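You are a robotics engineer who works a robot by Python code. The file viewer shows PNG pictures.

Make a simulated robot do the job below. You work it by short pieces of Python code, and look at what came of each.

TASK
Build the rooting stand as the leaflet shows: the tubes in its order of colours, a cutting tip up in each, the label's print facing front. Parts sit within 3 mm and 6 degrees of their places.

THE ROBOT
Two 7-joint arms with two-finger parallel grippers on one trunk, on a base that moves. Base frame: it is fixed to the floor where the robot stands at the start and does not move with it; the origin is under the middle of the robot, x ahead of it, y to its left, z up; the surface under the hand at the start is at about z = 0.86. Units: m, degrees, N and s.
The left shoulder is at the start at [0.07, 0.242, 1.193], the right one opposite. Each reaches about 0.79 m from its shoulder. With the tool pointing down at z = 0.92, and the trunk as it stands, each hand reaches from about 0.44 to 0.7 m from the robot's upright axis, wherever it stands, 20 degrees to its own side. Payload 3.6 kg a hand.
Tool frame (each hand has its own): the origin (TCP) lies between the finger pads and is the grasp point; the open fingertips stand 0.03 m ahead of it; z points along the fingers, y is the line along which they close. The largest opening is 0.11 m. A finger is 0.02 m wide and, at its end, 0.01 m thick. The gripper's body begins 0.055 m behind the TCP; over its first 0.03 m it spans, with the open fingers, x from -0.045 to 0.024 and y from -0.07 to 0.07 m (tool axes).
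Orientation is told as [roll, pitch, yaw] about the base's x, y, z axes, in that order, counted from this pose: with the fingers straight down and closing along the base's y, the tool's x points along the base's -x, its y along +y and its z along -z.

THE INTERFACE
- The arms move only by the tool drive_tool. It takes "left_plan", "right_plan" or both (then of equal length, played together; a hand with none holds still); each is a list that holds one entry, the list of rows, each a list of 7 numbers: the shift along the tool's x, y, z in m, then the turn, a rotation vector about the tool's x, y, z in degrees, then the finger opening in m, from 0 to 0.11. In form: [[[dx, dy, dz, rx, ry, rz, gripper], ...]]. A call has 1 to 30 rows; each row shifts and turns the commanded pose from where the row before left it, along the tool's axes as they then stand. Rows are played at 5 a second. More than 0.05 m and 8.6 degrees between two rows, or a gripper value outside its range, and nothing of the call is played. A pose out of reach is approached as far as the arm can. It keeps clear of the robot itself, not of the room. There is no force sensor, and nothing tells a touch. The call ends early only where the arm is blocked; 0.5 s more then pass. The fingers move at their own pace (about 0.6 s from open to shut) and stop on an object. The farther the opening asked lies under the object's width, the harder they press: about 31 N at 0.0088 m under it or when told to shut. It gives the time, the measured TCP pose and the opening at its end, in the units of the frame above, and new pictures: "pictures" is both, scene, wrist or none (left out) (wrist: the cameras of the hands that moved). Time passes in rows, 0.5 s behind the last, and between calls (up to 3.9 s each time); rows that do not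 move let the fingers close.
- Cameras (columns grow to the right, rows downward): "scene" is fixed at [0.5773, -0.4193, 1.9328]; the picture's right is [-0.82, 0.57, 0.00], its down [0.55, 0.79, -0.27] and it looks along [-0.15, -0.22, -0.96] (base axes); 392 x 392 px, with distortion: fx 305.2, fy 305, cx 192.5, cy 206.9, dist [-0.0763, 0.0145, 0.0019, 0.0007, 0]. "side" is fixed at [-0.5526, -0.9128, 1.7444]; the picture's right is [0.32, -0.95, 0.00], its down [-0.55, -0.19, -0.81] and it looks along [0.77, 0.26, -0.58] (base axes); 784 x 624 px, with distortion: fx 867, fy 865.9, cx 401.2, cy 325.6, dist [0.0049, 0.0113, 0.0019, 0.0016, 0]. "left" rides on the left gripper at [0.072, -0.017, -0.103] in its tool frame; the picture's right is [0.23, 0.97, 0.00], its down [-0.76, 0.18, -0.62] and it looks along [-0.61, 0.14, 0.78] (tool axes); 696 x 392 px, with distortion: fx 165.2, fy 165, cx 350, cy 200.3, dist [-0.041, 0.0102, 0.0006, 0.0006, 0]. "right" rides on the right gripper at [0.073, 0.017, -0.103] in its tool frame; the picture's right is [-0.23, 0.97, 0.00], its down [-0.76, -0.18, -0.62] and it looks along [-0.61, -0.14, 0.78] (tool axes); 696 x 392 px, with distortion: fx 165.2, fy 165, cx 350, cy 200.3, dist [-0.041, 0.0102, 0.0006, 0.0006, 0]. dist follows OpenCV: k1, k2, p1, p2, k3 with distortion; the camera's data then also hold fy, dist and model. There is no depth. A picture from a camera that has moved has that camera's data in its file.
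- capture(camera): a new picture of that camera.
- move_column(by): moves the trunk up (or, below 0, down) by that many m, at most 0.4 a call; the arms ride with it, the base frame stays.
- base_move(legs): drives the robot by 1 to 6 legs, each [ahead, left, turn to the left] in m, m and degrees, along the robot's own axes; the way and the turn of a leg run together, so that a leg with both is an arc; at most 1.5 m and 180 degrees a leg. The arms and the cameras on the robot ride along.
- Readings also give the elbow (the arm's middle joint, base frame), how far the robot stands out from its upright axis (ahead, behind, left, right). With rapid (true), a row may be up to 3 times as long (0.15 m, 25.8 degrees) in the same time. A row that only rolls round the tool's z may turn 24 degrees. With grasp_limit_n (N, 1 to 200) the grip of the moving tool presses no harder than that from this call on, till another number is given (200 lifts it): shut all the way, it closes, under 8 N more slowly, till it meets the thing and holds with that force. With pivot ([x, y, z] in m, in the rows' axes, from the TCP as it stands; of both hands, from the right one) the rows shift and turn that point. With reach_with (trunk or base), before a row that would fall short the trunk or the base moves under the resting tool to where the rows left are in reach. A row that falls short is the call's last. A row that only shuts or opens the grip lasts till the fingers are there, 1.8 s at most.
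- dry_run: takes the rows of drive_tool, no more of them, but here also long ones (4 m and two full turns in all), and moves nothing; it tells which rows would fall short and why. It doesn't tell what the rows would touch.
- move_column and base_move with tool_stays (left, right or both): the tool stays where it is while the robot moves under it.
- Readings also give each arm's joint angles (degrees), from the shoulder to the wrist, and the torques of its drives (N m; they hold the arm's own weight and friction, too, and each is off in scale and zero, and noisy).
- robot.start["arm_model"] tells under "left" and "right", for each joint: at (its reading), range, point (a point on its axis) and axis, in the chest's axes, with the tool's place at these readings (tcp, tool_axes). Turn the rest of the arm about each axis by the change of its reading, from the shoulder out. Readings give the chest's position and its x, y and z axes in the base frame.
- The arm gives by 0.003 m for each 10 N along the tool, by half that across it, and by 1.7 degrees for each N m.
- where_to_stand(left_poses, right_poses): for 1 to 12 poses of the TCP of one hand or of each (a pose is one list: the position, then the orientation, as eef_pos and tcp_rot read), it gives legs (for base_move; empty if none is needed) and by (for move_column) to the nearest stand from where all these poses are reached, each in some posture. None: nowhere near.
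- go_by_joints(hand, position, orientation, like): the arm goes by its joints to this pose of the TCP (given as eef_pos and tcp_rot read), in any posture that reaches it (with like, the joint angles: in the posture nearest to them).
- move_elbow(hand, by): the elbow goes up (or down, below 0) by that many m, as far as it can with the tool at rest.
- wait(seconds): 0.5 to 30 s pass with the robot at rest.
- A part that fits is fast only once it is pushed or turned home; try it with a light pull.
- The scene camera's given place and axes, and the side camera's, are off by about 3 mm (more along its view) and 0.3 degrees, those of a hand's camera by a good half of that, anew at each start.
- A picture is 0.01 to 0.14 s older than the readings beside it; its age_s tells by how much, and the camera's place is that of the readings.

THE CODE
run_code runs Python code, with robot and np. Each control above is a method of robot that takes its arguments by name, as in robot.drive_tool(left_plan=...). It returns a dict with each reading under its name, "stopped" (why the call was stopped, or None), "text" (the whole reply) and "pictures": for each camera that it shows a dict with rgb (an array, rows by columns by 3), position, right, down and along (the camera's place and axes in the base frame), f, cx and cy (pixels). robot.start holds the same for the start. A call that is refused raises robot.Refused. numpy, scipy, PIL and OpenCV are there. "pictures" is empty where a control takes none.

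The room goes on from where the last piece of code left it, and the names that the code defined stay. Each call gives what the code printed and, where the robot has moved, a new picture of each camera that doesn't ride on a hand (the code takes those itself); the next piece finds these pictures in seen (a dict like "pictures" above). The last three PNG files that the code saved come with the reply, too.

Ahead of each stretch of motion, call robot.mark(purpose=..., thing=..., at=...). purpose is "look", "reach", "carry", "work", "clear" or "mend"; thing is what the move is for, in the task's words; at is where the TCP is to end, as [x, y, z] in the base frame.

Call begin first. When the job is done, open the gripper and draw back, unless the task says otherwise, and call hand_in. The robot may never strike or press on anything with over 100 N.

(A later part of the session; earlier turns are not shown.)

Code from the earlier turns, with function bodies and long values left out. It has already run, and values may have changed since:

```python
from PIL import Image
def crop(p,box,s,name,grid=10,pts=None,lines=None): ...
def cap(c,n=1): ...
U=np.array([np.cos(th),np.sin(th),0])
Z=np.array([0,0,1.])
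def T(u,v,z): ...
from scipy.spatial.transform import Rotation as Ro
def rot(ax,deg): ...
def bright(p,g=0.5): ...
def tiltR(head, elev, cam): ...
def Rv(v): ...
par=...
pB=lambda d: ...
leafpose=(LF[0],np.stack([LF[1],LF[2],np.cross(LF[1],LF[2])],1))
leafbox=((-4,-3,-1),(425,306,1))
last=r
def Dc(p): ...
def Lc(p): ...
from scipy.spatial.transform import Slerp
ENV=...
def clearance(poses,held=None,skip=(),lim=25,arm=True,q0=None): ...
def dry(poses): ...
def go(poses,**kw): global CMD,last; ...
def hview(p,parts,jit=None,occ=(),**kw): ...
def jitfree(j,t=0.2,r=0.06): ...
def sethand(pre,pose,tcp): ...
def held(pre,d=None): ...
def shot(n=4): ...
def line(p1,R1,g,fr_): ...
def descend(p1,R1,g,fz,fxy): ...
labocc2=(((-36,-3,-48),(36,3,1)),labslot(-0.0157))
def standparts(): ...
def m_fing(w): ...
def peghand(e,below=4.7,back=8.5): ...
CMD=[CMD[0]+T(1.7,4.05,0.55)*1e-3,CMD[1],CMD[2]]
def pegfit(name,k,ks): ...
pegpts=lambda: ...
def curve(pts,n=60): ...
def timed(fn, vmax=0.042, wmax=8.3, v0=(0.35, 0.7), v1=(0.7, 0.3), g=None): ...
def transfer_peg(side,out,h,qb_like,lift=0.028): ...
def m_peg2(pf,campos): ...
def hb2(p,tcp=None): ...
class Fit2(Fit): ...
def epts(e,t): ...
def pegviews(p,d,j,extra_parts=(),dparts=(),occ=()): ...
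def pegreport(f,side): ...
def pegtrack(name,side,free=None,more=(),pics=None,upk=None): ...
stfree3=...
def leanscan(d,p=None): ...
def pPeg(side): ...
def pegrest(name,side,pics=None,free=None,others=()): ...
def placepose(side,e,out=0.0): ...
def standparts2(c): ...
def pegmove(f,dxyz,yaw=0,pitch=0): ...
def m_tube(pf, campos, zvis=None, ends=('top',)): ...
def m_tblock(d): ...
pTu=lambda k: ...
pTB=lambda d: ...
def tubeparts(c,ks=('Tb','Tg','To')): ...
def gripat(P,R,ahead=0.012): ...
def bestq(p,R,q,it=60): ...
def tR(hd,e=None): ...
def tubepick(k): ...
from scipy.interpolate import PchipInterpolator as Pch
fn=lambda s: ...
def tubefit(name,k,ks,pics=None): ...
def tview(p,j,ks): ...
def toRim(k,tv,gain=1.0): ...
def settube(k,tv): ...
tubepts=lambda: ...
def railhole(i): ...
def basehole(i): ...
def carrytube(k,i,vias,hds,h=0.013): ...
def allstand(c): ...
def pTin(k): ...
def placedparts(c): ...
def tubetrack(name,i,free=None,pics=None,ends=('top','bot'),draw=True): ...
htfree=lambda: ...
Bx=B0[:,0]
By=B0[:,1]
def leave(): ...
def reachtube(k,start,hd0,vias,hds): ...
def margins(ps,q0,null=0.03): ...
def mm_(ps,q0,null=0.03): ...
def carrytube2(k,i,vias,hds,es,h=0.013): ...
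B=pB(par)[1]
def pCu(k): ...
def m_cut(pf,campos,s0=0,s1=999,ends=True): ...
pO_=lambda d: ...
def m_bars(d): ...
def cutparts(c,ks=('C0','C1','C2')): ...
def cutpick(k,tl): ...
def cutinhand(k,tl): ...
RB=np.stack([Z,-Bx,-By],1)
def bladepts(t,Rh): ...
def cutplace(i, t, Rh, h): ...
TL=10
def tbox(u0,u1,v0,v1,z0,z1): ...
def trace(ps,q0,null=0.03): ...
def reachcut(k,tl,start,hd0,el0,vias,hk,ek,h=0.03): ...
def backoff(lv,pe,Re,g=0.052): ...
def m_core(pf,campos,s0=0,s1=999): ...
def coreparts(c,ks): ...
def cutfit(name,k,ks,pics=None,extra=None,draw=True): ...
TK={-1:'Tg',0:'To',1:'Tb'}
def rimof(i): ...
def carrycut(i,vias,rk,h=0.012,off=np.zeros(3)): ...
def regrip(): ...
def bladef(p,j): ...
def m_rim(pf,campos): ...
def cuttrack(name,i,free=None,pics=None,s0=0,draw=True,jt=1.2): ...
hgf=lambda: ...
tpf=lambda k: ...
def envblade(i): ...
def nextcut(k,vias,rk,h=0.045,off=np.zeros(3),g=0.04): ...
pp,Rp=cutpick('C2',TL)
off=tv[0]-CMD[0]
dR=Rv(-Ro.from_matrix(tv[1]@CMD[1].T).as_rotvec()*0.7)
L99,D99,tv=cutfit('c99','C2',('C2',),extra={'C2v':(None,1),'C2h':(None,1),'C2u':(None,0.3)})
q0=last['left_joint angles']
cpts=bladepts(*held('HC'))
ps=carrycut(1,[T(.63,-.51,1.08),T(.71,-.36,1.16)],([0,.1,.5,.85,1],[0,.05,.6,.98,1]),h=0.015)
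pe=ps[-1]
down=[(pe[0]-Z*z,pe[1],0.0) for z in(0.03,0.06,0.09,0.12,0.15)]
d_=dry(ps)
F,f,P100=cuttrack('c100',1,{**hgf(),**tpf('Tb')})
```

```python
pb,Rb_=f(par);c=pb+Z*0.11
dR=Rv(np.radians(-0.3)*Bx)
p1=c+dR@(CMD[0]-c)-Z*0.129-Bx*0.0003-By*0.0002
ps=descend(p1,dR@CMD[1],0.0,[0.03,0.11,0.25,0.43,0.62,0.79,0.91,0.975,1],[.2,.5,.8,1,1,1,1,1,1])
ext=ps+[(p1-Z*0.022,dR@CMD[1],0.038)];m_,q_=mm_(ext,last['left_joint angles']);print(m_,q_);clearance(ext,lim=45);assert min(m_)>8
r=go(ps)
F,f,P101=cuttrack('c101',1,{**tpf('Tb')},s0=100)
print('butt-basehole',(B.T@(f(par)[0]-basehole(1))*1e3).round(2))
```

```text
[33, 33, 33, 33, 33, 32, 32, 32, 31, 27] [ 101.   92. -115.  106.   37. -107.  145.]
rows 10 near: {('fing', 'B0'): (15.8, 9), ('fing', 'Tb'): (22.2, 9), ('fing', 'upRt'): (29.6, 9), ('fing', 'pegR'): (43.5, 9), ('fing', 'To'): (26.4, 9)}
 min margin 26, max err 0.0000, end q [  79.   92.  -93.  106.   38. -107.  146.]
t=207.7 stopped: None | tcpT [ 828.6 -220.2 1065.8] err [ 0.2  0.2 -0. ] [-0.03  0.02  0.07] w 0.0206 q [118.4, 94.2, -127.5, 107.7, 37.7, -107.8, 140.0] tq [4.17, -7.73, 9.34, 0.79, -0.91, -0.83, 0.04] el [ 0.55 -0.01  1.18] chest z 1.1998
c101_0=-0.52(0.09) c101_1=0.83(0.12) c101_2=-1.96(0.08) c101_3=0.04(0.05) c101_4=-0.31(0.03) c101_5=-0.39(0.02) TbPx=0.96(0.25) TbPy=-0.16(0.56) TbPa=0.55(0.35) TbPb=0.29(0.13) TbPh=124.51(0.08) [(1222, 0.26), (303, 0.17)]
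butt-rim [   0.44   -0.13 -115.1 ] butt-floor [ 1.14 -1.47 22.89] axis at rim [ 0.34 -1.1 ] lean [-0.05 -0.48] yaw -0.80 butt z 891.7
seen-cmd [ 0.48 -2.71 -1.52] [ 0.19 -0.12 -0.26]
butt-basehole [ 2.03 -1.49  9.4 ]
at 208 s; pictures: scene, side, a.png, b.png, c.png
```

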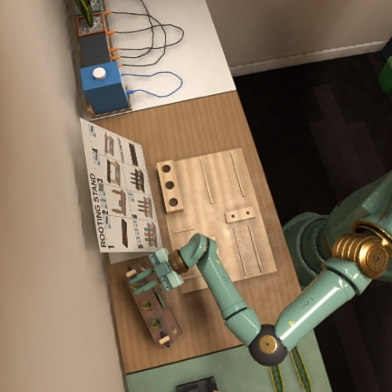

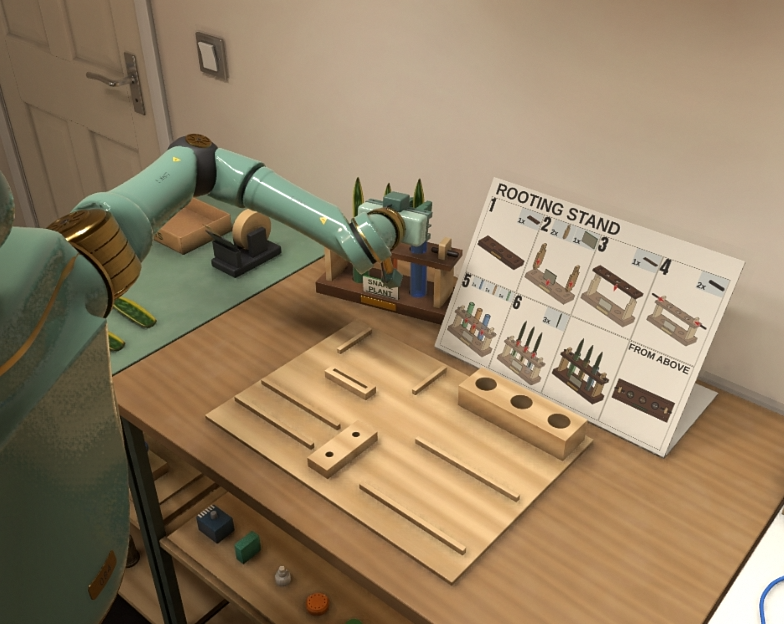

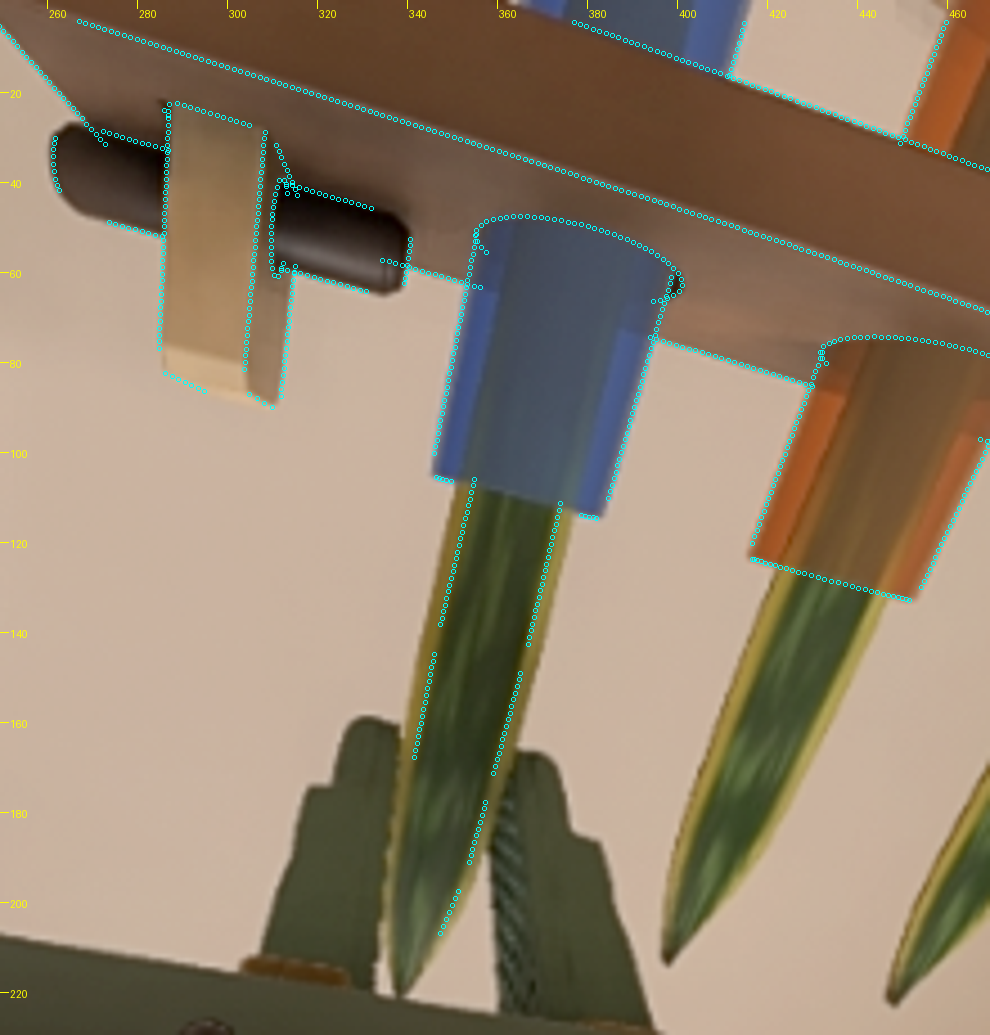

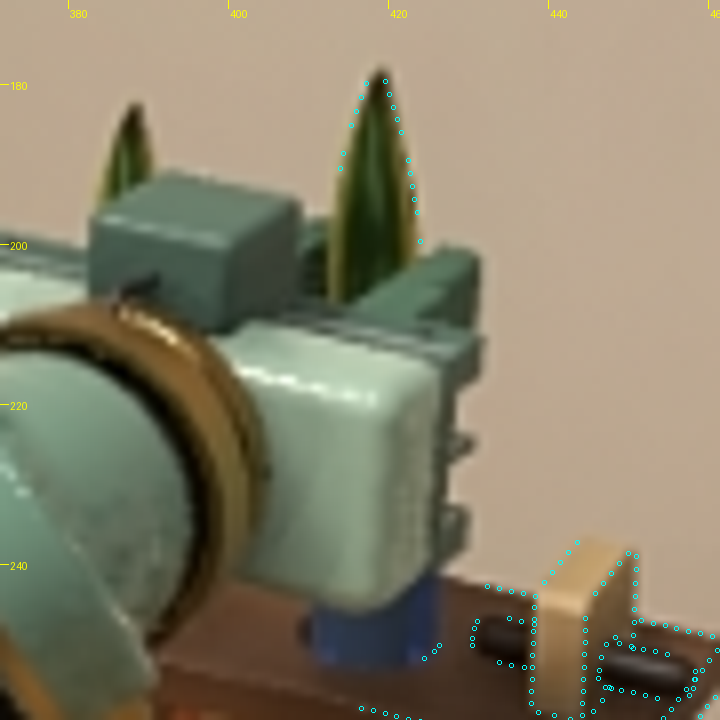

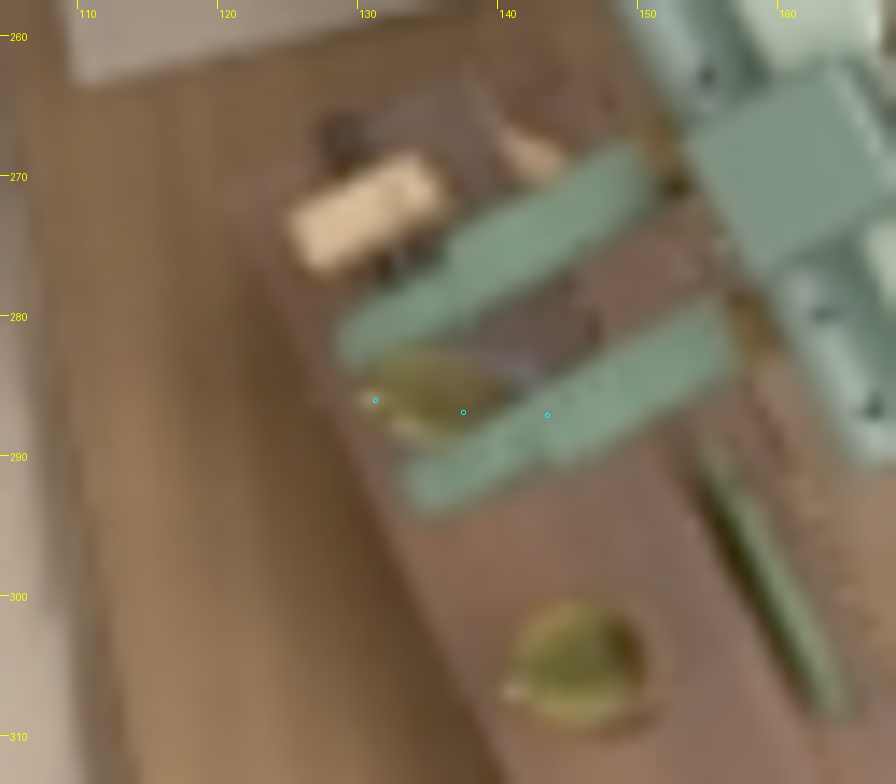

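```python
pb,Rb_=f(par);c=pb+Z*0.11;dR=Rv(np.radians(-0.25)*Bx)
p1=c+dR@(CMD[0]-c)-Z*0.0213+By*0.0013-Bx*0.0010
ps=descend(p1,dR@CMD[1],0.0,[0.2,0.5,0.76,0.92,1],[0.7,1,1,1,1]);r=go(ps)
F,f,P102=cuttrack('c102',1,{**tpf('Tb')},s0=100)
print('butt-basehole',(B.T@(f(par)[0]-basehole(1))*1e3).round(2))
```

```text
t=208.9 stopped: None | tcpT [ 829.9 -219.4 1047.2] err [ 0.3 -0.4  2.6] [0.18 0.12 0.15] w 0.0206 q [116.0, 92.8, -129.2, 106.0, 37.1, -106.6, 143.3] tq [4.24, -6.88, 9.02, 0.71, -1.0, -0.89, 0.05] el [ 0.56 -0.02  1.18] chest z 1.1997
c102_0=1.14(0.09) c102_1=-0.57(0.08) c102_2=-1.93(0.07) c102_3=-0.05(0.03) c102_4=-0.25(0.03) c102_5=-0.29(0.02) TbPx=1.26(0.15) TbPy=-0.89(0.48) TbPa=0.30(0.37) TbPb=0.08(0.10) TbPh=124.54(0.09) [(1438, 0.24), (243, 0.15)]
butt-rim [  -0.3     0.91 -135.71] butt-floor [-0.11  0.19  2.29] axis at rim [0.16 0.75] lean [ 0.19 -0.07] yaw -0.81 butt z 871.1
seen-cmd [ 1.31 -2.17 -0.7 ] [ 0.02  0.13 -0.26]
butt-basehole [  1.13  -0.62 -11.17]
at 209 s; pictures: scene, side, a.png, b.png, c.png
```

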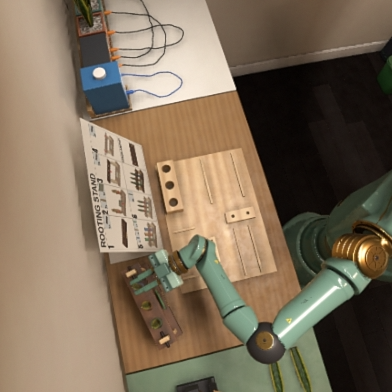

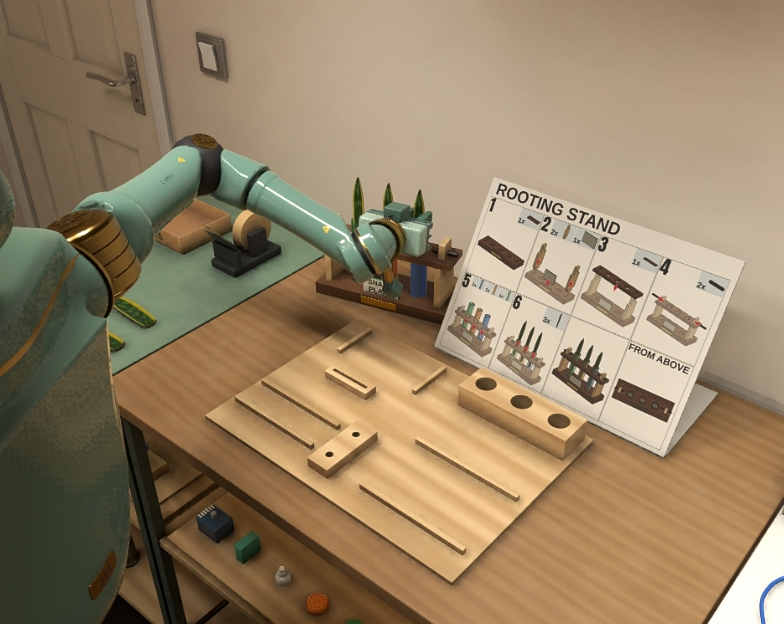

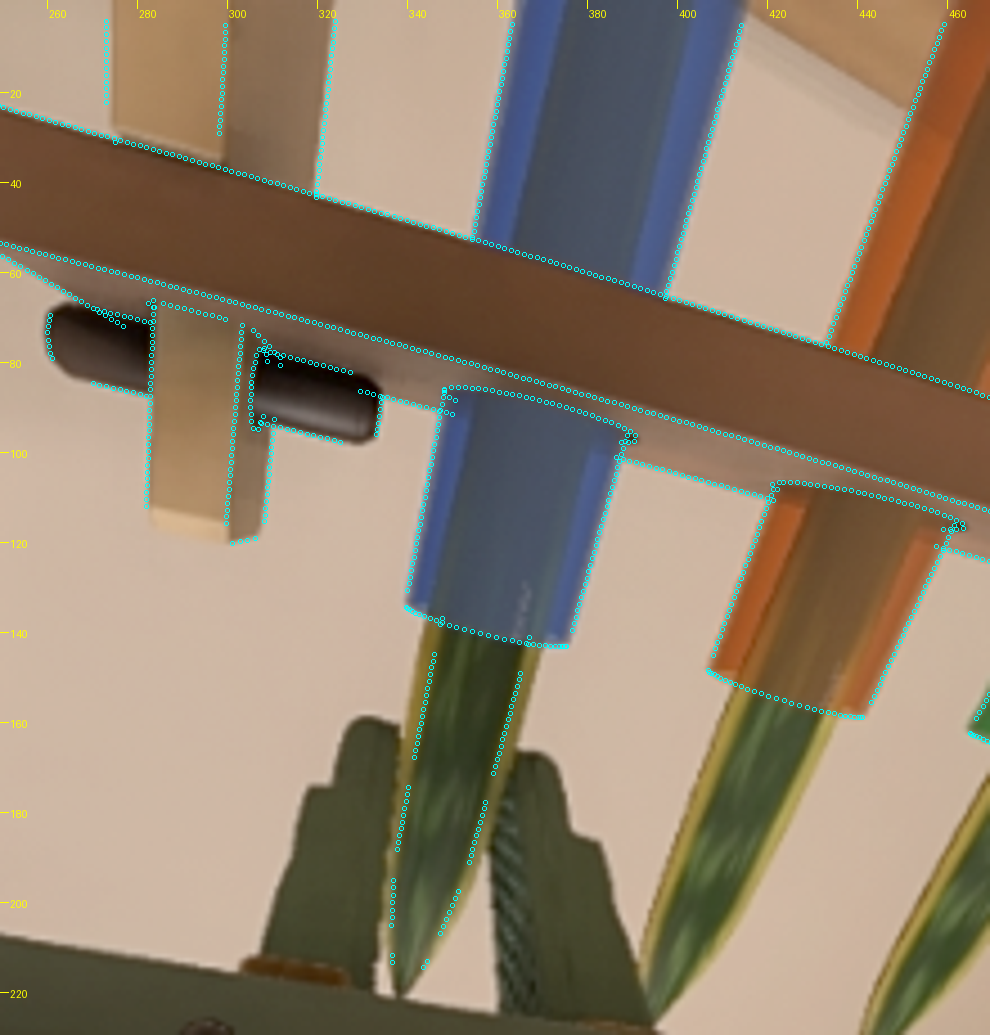

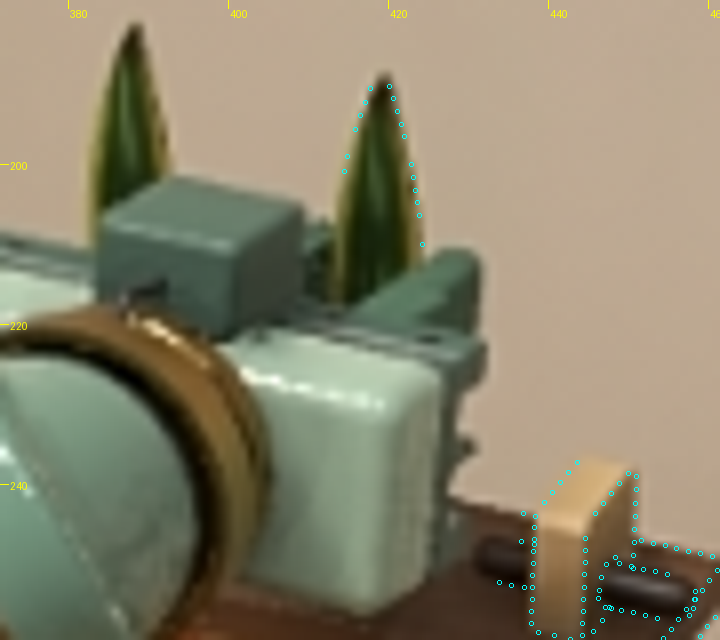

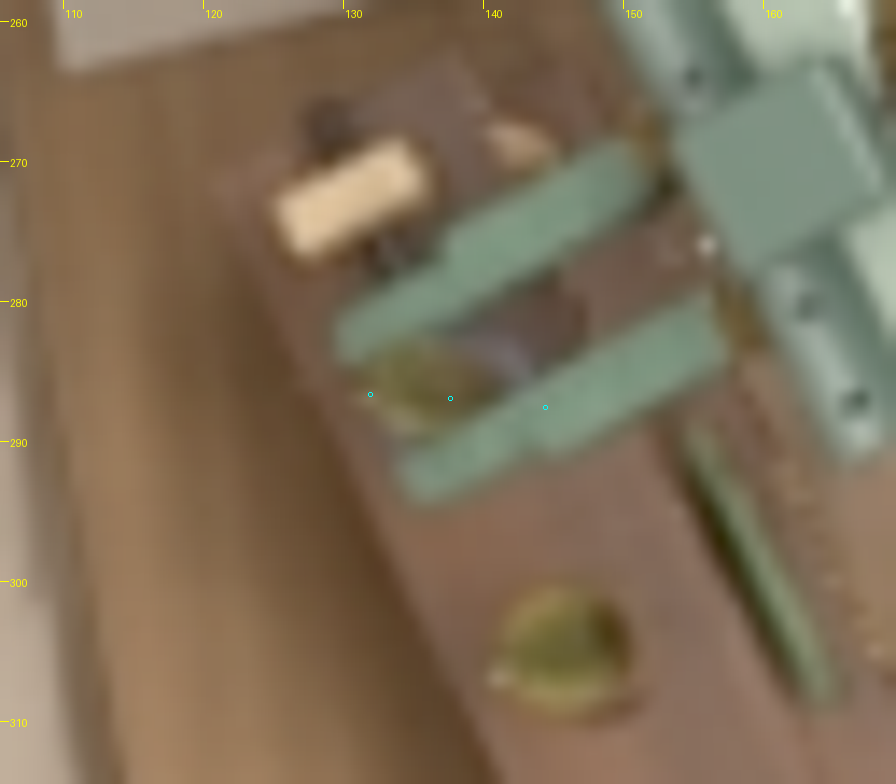

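```python
p1=CMD[0]-Z*0.0011
r=go([(p1,CMD[1],0.0),(p1,CMD[1],0.0)])
robot.mark(purpose='clear',thing='third cutting',at=[float(x) for x in T(.66,-.27,1.09)])
r=go([(p1,CMD[1],0.038)])
L103=shot();D103=cap('side',8);crop(bright(L103,0.7),(240,0,520,240),4.2,'a.png');crop(D103,(340,165,460,265),8,'b.png')
```

```text
t=209.6 stopped: None | tcpT [ 827.8 -219.5 1045.3] err [-1.9 -0.5  1.8] [ 0.19 -0.08  0.15] w 0.0206 q [115.8, 92.6, -129.4, 106.0, 36.9, -106.8, 143.9] tq [3.02, -6.03, 6.95, 0.85, 0.05, 0.07, 0.06] el [ 0.56 -0.02  1.18] chest z 1.2005
t=210.3 stopped: None | tcpT [ 829.7 -219.4 1043. ] err [ 0.  -0.4 -0.5] [ 0.25 -0.28  0.05] w 0.0384 q [115.6, 92.6, -129.5, 105.9, 36.7, -106.7, 144.2] tq [4.76, -6.93, 9.13, 0.64, -0.8, -0.84, 0.0] el [ 0.56 -0.02  1.18] chest z 1.2004
at 210 s; pictures: scene, side, a.png, b.png
```

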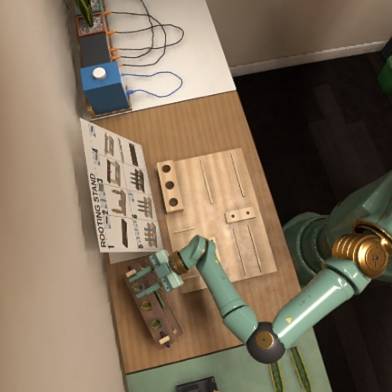

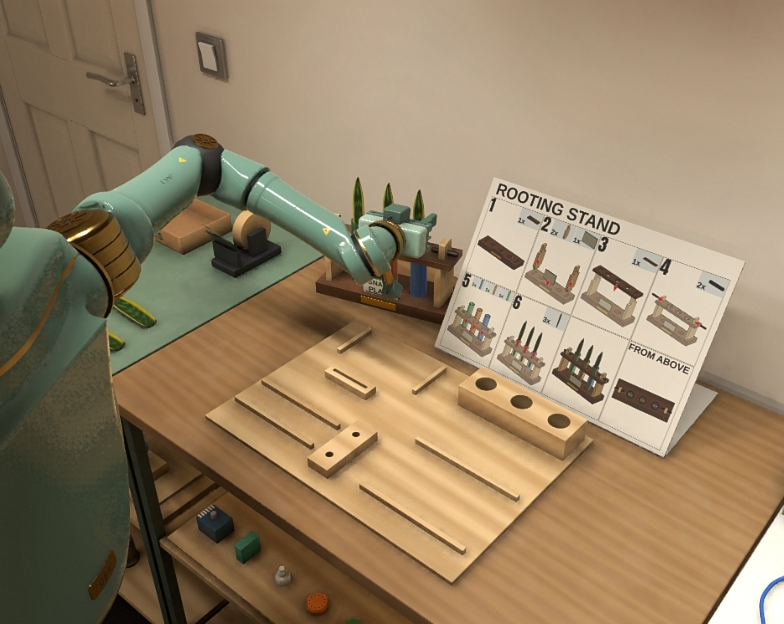

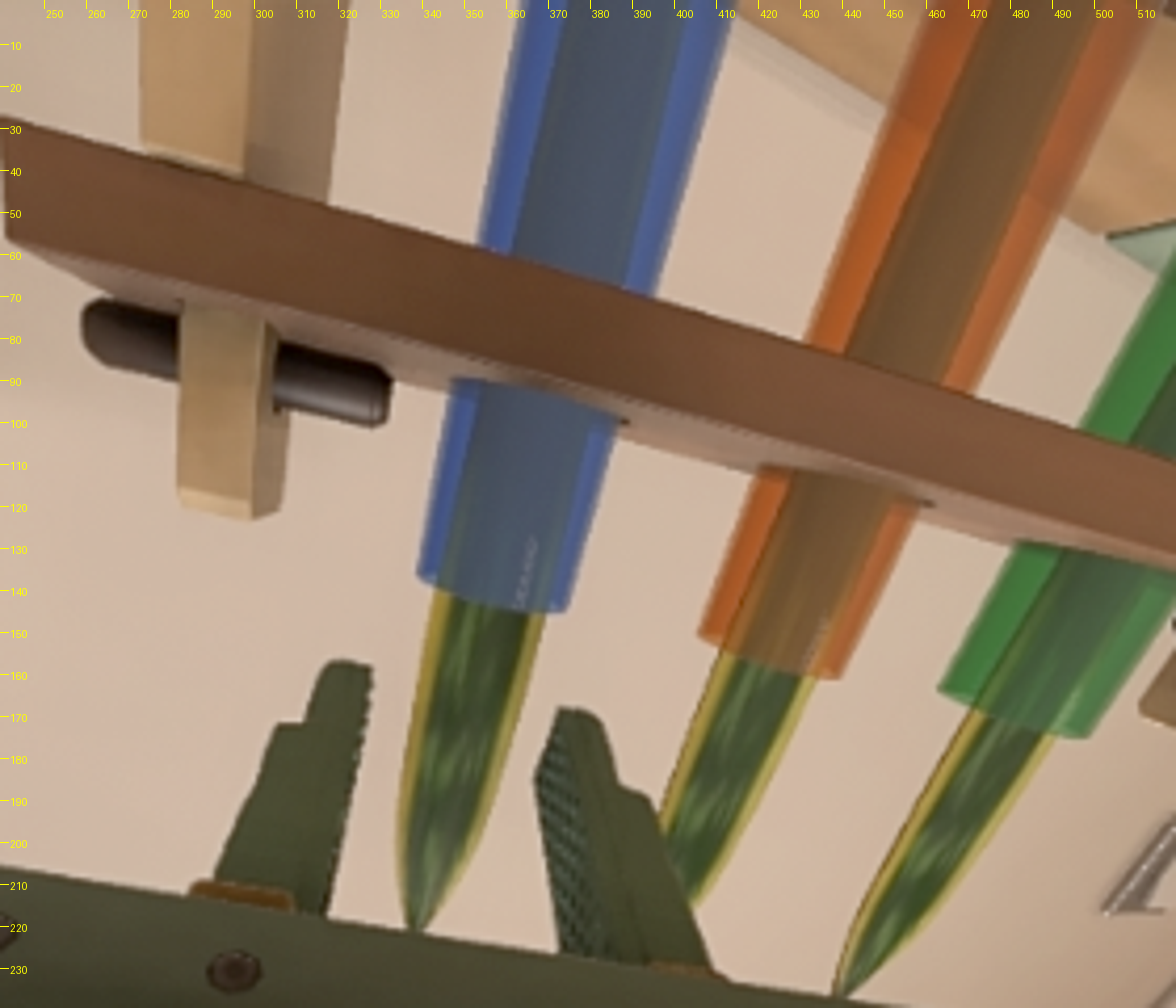

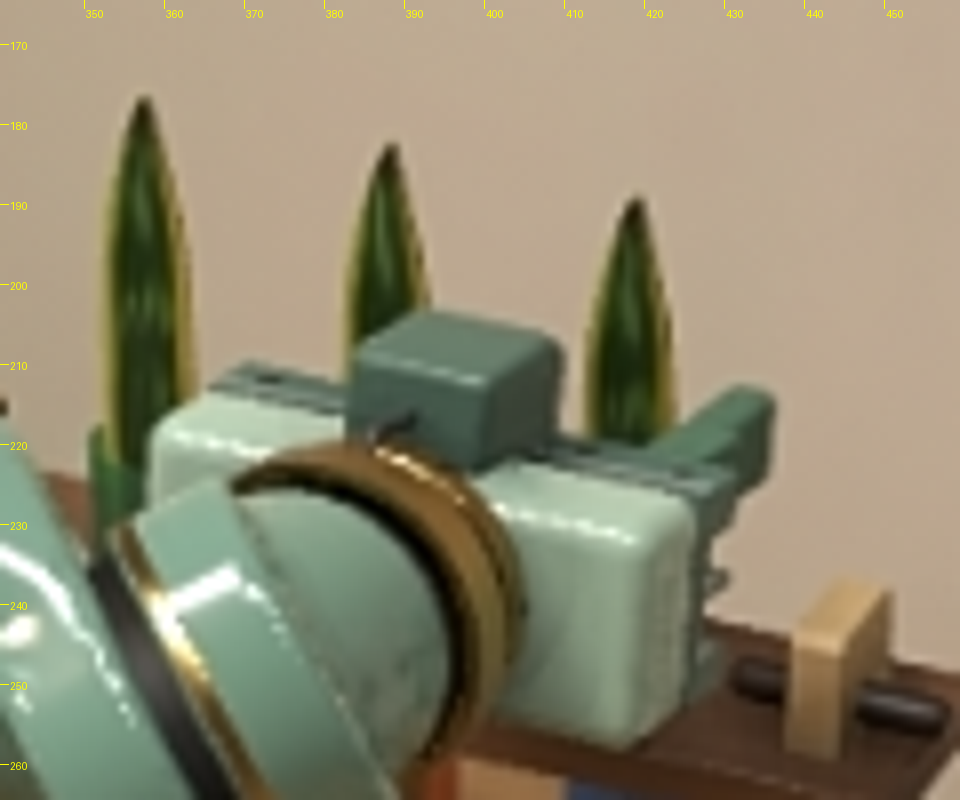

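```python
envblade(1);q0=last['left_joint angles']
def finalback(pe,Re):
    pa=CMD[0]-CMD[1][:,2]*0.022;cv=curve([pa,pa-CMD[1][:,2]*0.06,pe-Z*0.05,pe]);sl_=Slerp([0,1],Ro.from_matrix([CMD[1],Re]));rf=Pch([0,.15,1],[0,.05,1])
    ps=timed(lambda s:(cv(s),sl_(float(np.clip(rf(s),0,1))).as_matrix()),vmax=0.04,wmax=7,v0=(0.7,),v1=(0.7,0.35),g=0.038)
    return [(CMD[0]-CMD[1][:,2]*z,CMD[1],0.038) for z in(0.007,0.022)]+[(p,R,0.038 if i<1 else 0.09) for i,(p,R,g) in enumerate(ps)]
for pe,hd,e in((T(.70,-.20,1.16),16,45),(T(.70,-.16,1.15),16,50),(T(.69,-.18,1.12),16,55),(T(.68,-.22,1.15),20,55)):
    ps=finalback(pe,tiltR(rot(Z,hd)@U,e,'down'));print(trace(ps,q0).astype(int)[-1],mm_(ps,q0)[0]);clearance(ps[3:],lim=100)
```

```text
[ 113  103  -83  127  113 -148  144   16  119] [20, 22, 23, 18, 13, 11, 13, 15, 16]
rows 6 near: {('fing', 'leaf'): (91.4, 0), ('fing', 'upRt'): (81.6, 0), ('fing', 'rail'): (94.3, 0), ('fing', 'Tb'): (78.8, 0), ('fing', 'Tg'): (83.3, 0), ('fing', 'To'): (78.2, 0), ('fing', 'B-1'): (70.0, 0), ('fing', 'B0'): (64.2, 0), ('fing', 'B1'): (65.5, 0)}
 min margin 11, max err 0.0000, end q [  89.  105.  -63.  127.  109. -137.  140.]
[ 110  111  -78  126  112 -139  132   18  119] [20, 22, 24, 19, 13, 10, 11, 13, 16, 18]
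rows 7 near: {('fing', 'leaf'): (93.2, 0), ('fing', 'upR'): (97.1, 0), ('fing', 'upRt'): (74.2, 0), ('fing', 'rail'): (86.2, 0), ('fing', 'pegR'): (91.5, 0), ('fing', 'Tb'): (69.2, 0), ('fing', 'Tg'): (72.4, 0), ('fing', 'To'): (69.6, 0), ('fing', 'B-1'): (60.4, 0), ('fing', 'B0'): (57.8, 0), ('fing', 'B1'): (57.5, 0)}
 min margin 10, max err 0.0000, end q [  86.  114.  -62.  126.  107. -124.  127.]
[ 109  109  -82  126  113 -136  135   18  119] [20, 22, 23, 20, 14, 11, 10, 11, 14, 16, 18]
rows 8 near: {('fing', 'leaf'): (86.0, 0), ('fing', 'upR'): (89.1, 0), ('fing', 'upRt'): (69.7, 0), ('fing', 'rail'): (79.4, 0), ('fing', 'pegR'): (87.2, 0), ('fing', 'Tb'): (66.6, 0), ('fing', 'Tg'): (71.2, 0), ('fing', 'To'): (66.4, 0), ('fing', 'B-1'): (65.2, 0), ('fing', 'B0'): (60.4, 0), ('fing', 'B1'): (61.0, 0)}
 min margin 10, max err 0.0000, end q [  83.  112.  -64.  126.  108. -121.  130.]
[ 105   99  -74  124  132 -157  160    7  120] [20, 22, 23, 20, 15, 12, 12, 13, 10, 8, 7]
rows 8 near: {('fing', 'leaf'): (82.1, 0), ('fing', 'upR'): (96.1, 0), ('fing', 'upRt'): (75.2, 0), ('fing', 'rail'): (86.7, 0), ('fing', 'pegR'): (93.6, 0), ('fing', 'Tb'): (74.6, 0), ('fing', 'Tg'): (81.3, 0), ('fing', 'To'): (72.9, 0), ('fing', 'B-1'): (73.3, 0), ('fing', 'B0'): (63.9, 0), ('fing', 'B1'): (66.3, 0)}
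 min margin 12, max err 0.0000, end q [  64.  104.  -40.  124.  122. -136.  148.]
at 210 s; pictures: none, as the robot has not moved
```

```python
ps=finalback(T(.685,-.175,1.165),tiltR(rot(Z,16)@U,53,'down'));m_,q_=mm_(ps,q0);print(m_,q_);clearance(ps[2:],lim=60);clearance(ps[-1:],lim=200,arm=False)
d_=dry(ps);assert 'every row is in reach' in d_['text'] and min(m_)>6
robot.mark(purpose='clear',thing='third cutting',at=[float(x) for x in ps[-1][0]])
r=go(ps)
L104=shot(8);D104=cap('side',12);S104=cap('scene',8)
im=Image.fromarray(bright(L104,0.75)['rgb']).crop((220,0,490,230)).resize((1215,1035),Image.BICUBIC).rotate(180);im.save('a.png')
crop(D104,(300,160,480,330),6,'b.png');crop(bright(S104,0.8),(105,250,205,360),9,'c.png')
```

```text
[20, 22, 24, 20, 13, 10, 9, 10, 13, 17, 17] [ 104.  108.  -69.  126.  124. -147.  141.]
rows 9 near: {('fing', 'upRt'): (47.2, 0), ('fing', 'Tb'): (39.1, 0), ('fing', 'To'): (40.7, 0), ('fing', 'B0'): (32.6, 0), ('fing', 'B1'): (29.4, 0)}
 min margin 9, max err 0.0000, end q [  72.  115.  -47.  126.  115. -122.  130.]
rows 1 near: {('fing', 'upLt'): (182.6, 0), ('fing', 'upRt'): (194.0, 0), ('fing', 'rail'): (194.2, 0), ('fing', 'pegL'): (199.9, 0), ('fing', 'Tb'): (177.0, 0), ('fing', 'Tg'): (176.9, 0), ('fing', 'To'): (176.9, 0), ('fing', 'B-1'): (128.9, 0), ('fing', 'B0'): (130.5, 0), ('fing', 'B1'): (130.6, 0)}
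dry: every row is in reach
t=213.0 stopped: None | tcpT [ 684.5 -176.3 1165.6] err [-0.5 -1.3  0.6] [-0.15 -0.04  0.08] w 0.0902 q [108.6, 106.8, -72.4, 125.8, 126.7, -151.2, 144.2] tq [1.96, -3.99, 7.78, 0.01, -0.55, -0.44, 0.01] el [0.51 0.05 1.2 ] chest z 1.1972
at 213 s; pictures: scene, side, a.png, b.png, c.png
```

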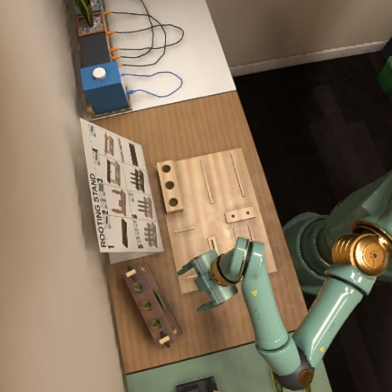

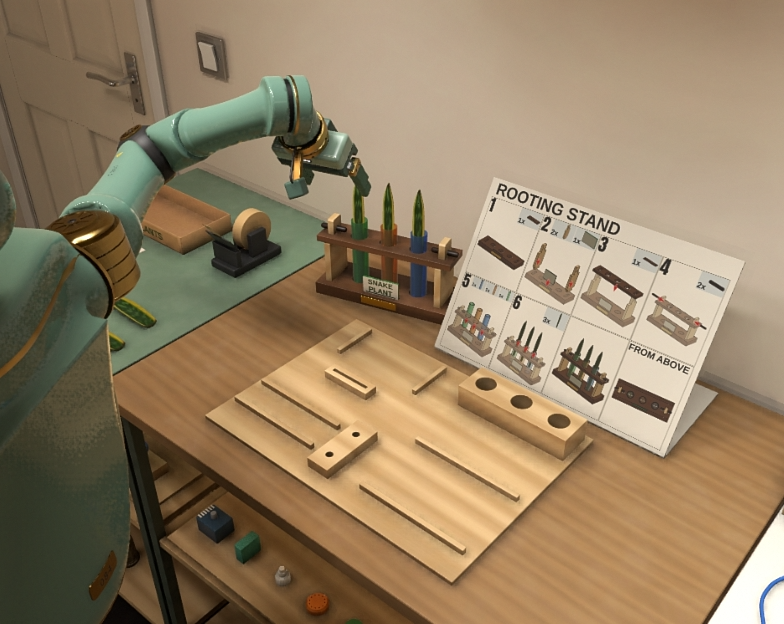

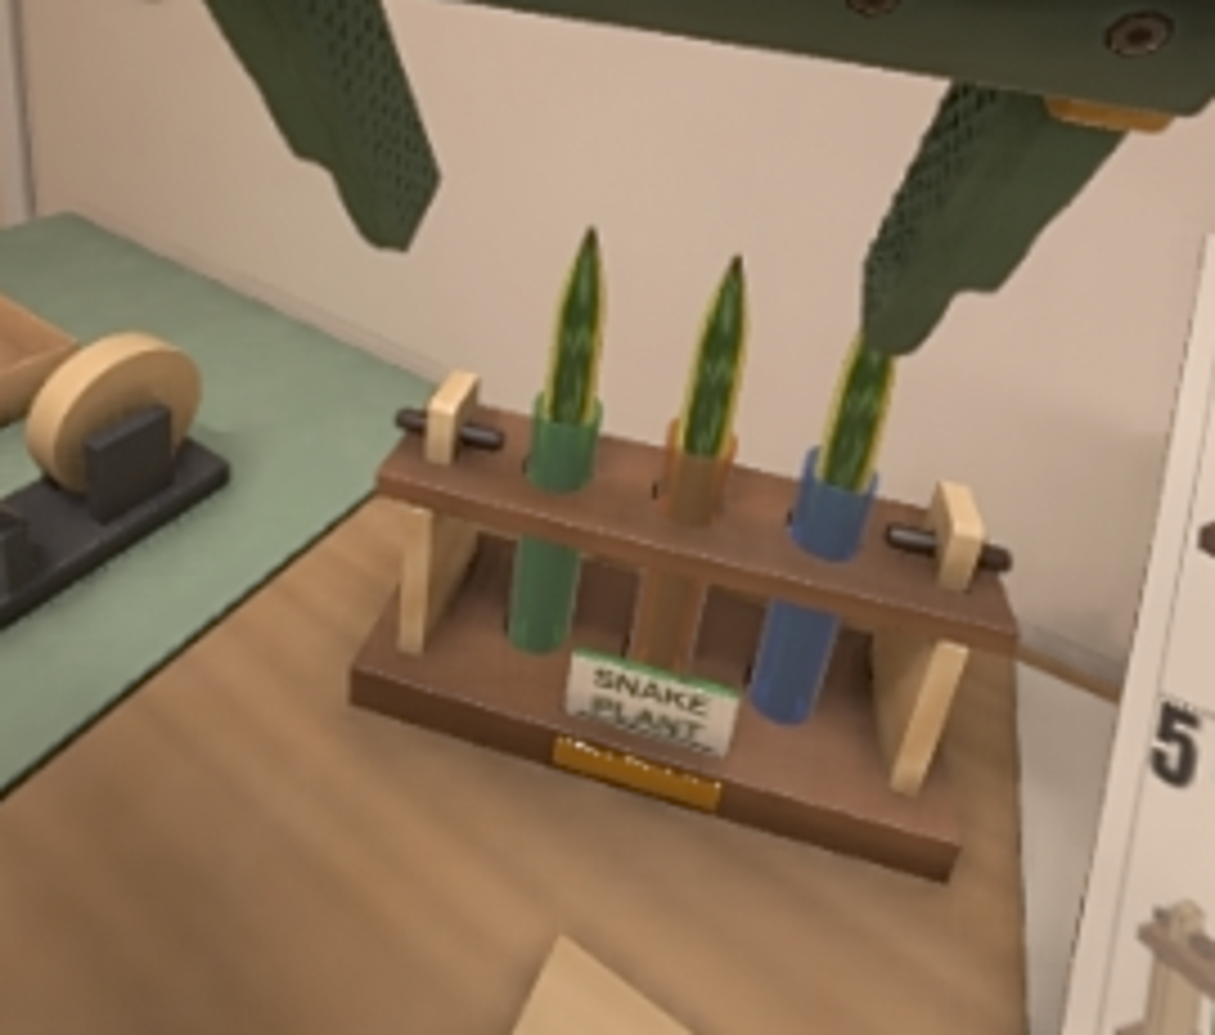

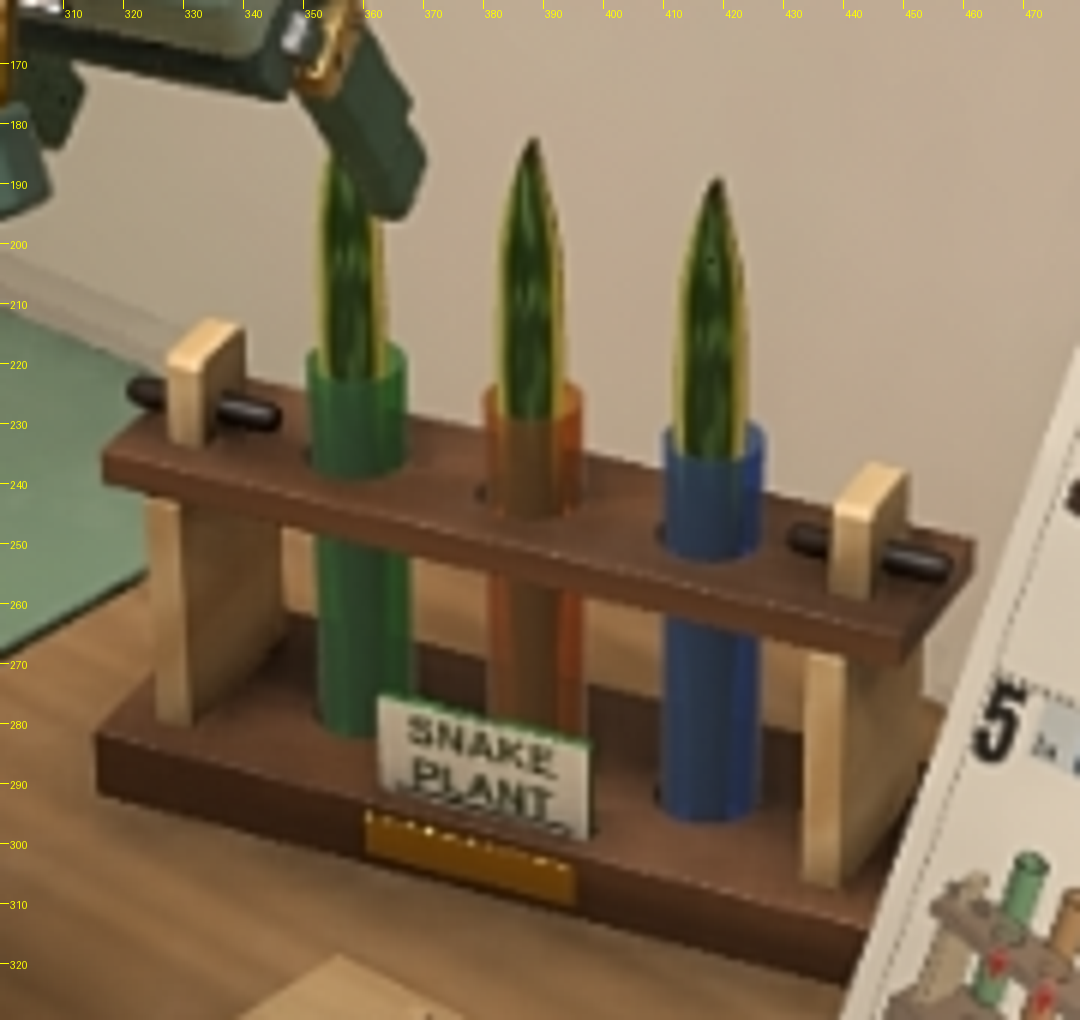

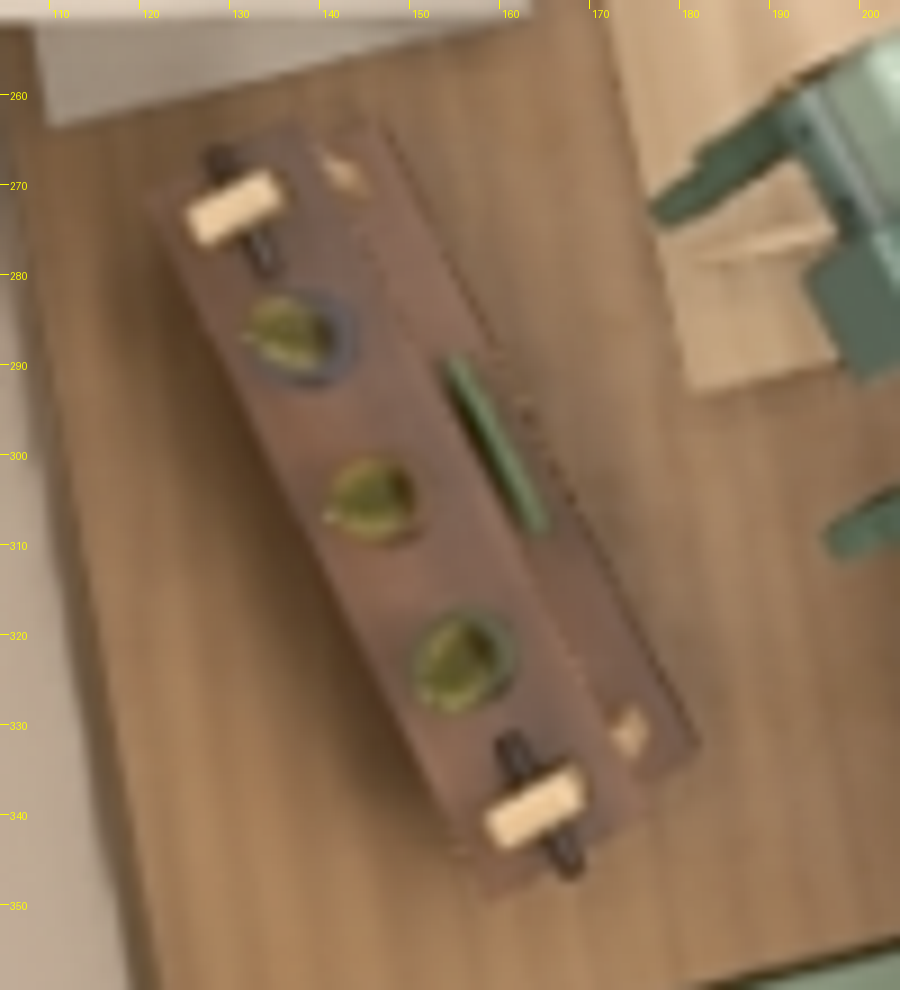

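```python
save=dict(par)
def pBl(i):
    def f(d):
        p,R=pB(d);k='BL%d'%i;Rr=R@Rv(np.radians([d[k+'a'],d[k+'b'],d[k+'c']]))@R.T@RB
        return basehole(i)+R@np.array([d[k+'x'],d[k+'y'],d[k+'z']])*1e-3+Z*0.17-Rr[:,0]*0.1815,Rr
    return f
fr=jitfree('f104_',1.2,0.12)
for i in(-1,0,1):
    k='BL%d'%i;par.update({k+a:0. for a in'xyzabc'});par[k+'x']=1.;fr.update({k+'x':(0,3),k+'y':(0,3),k+'z':(0,2),k+'a':(0,1.5),k+'b':(0,1.5),k+'c':(0,3)});fr.update(tpf(TK[i]))
print(stfree3() if callable(stfree3) else stfree3)
H=hb2(L104);oc=[labocc2,(leafbox,leafpose)]
v=hview(L104,[(m_core(pBl(i),Lc(L104)['position'],140),pBl(i),None) for i in(-1,0,1)]+allstand(Lc(L104))+placedparts(Lc(L104)),'f104_',minc=0.02,gfull=0.08);v['occ']=H[:3]+H[4:]+oc
vd=dict(p=D104,cam='D',parts=[(m_cut(pBl(i),Dc(D104)['position'],140),pBl(i),None) for i in(-1,0,1)]+allstand(Dc(D104))+placedparts(Dc(D104)),occ=H+oc,w=1.3)
fr.update(stfree3() if callable(stfree3) else stfree3)
F=Fit2(par,[v,vd]);F.run(fr,ranges=(2.0,1.4,1.1),show=False)
print(' '.join('%s=%.2f(%.2f)[%.2f]'%(k,par[k],F.sd[k],save.get(k,0)) for k in F.names),[(len(r),round(float(np.median(np.abs(r))),2)) for r in F.res(par,True) if len(r)])
F.draw(1,(305,170,475,330),6.5,'a.png')
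crop(D104,(435,280,700,440),5,'b.png',grid=0)
```

```text
{'TRx': (None, 2.0), 'TRy': (None, 2.0), 'ULb': (None, 2.0), 'URb': (None, 2.0), 'TRz': (None, 0.6), 'ULx': (None, 0.6), 'ULy': (None, 0.6), 'ULz': (None, 0.6), 'URx': (None, 0.6), 'ULa': (None, 0.6), 'URa': (None, 0.6), 'Bu': (None, 0.6), 'Bv': (None, 0.6), 'TRc': (None, 0.3), 'Bh': (None, 0.15)}
f104_0=0.08(0.53)[0.00] f104_1=-0.29(0.43)[0.00] f104_2=0.54(0.35)[0.00] f104_3=0.05(0.08)[0.00] f104_4=0.03(0.07)[0.00] f104_5=0.06(0.05)[0.00] BL-1x=1.78(0.32)[0.00] BL-1y=0.12(0.74)[0.00] BL-1z=2.34(0.81)[0.00] BL-1a=-0.48(1.02)[0.00] BL-1b=0.32(0.48)[0.00] BL-1c=-8.14(1.17)[0.00] TgPx=0.61(0.32)[0.81] TgPy=-0.18(0.58)[-0.51] TgPa=0.11(0.36)[0.88] TgPb=0.37(0.19)[0.32] TgPh=124.31(0.34)[124.39] BL0x=2.42(0.19)[0.00] BL0y=-0.90(0.43)[0.00] BL0z=0.59(0.57)[0.00] BL0a=0.34(0.67)[0.00] BL0b=0.09(0.33)[0.00] BL0c=-10.83(1.13)[0.00] ToPx=1.20(0.26)[1.20] ToPy=-0.54(0.52)[-0.80] ToPa=0.09(0.34)[0.00] ToPb=0.21(0.16)[0.10] ToPh=124.72(0.30)[124.34] BL1x=2.23(0.17)[0.00] BL1y=-1.86(0.39)[0.00] BL1z=-0.74(0.62)[0.00] BL1a=0.52(0.71)[0.00] BL1b=-0.54(0.39)[0.00] BL1c=-11.07(1.09)[0.00] TbPx=1.21(0.24)[1.26] TbPy=-0.36(0.46)[-0.89] TbPa=0.12(0.30)[0.30] TbPb=0.15(0.14)[0.08] TbPh=124.73(0.28)[124.54] TRx=0.13(0.17)[0.14] TRy=-0.55(0.35)[-0.28] ULb=0.20(0.17)[0.14] URb=0.15(0.08)[0.11] TRz=0.31(0.17)[0.21] ULx=-0.16(0.28)[-0.03] ULy=0.08(0.47)[0.12] ULz=0.10(0.32)[0.17] URx=0.04(0.17)[0.21] ULa=0.42(0.31)[0.38] URa=-0.39(0.11)[-0.21] Bu=834.36(0.10)[834.46] Bv=-157.08(0.13)[-157.03] TRc=-0.20(0.15)[-0.21] Bh=15.91(0.06)[15.88] [(792, 0.18), (821, 0.18)]
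at 213 s; pictures: a.png, b.png
```

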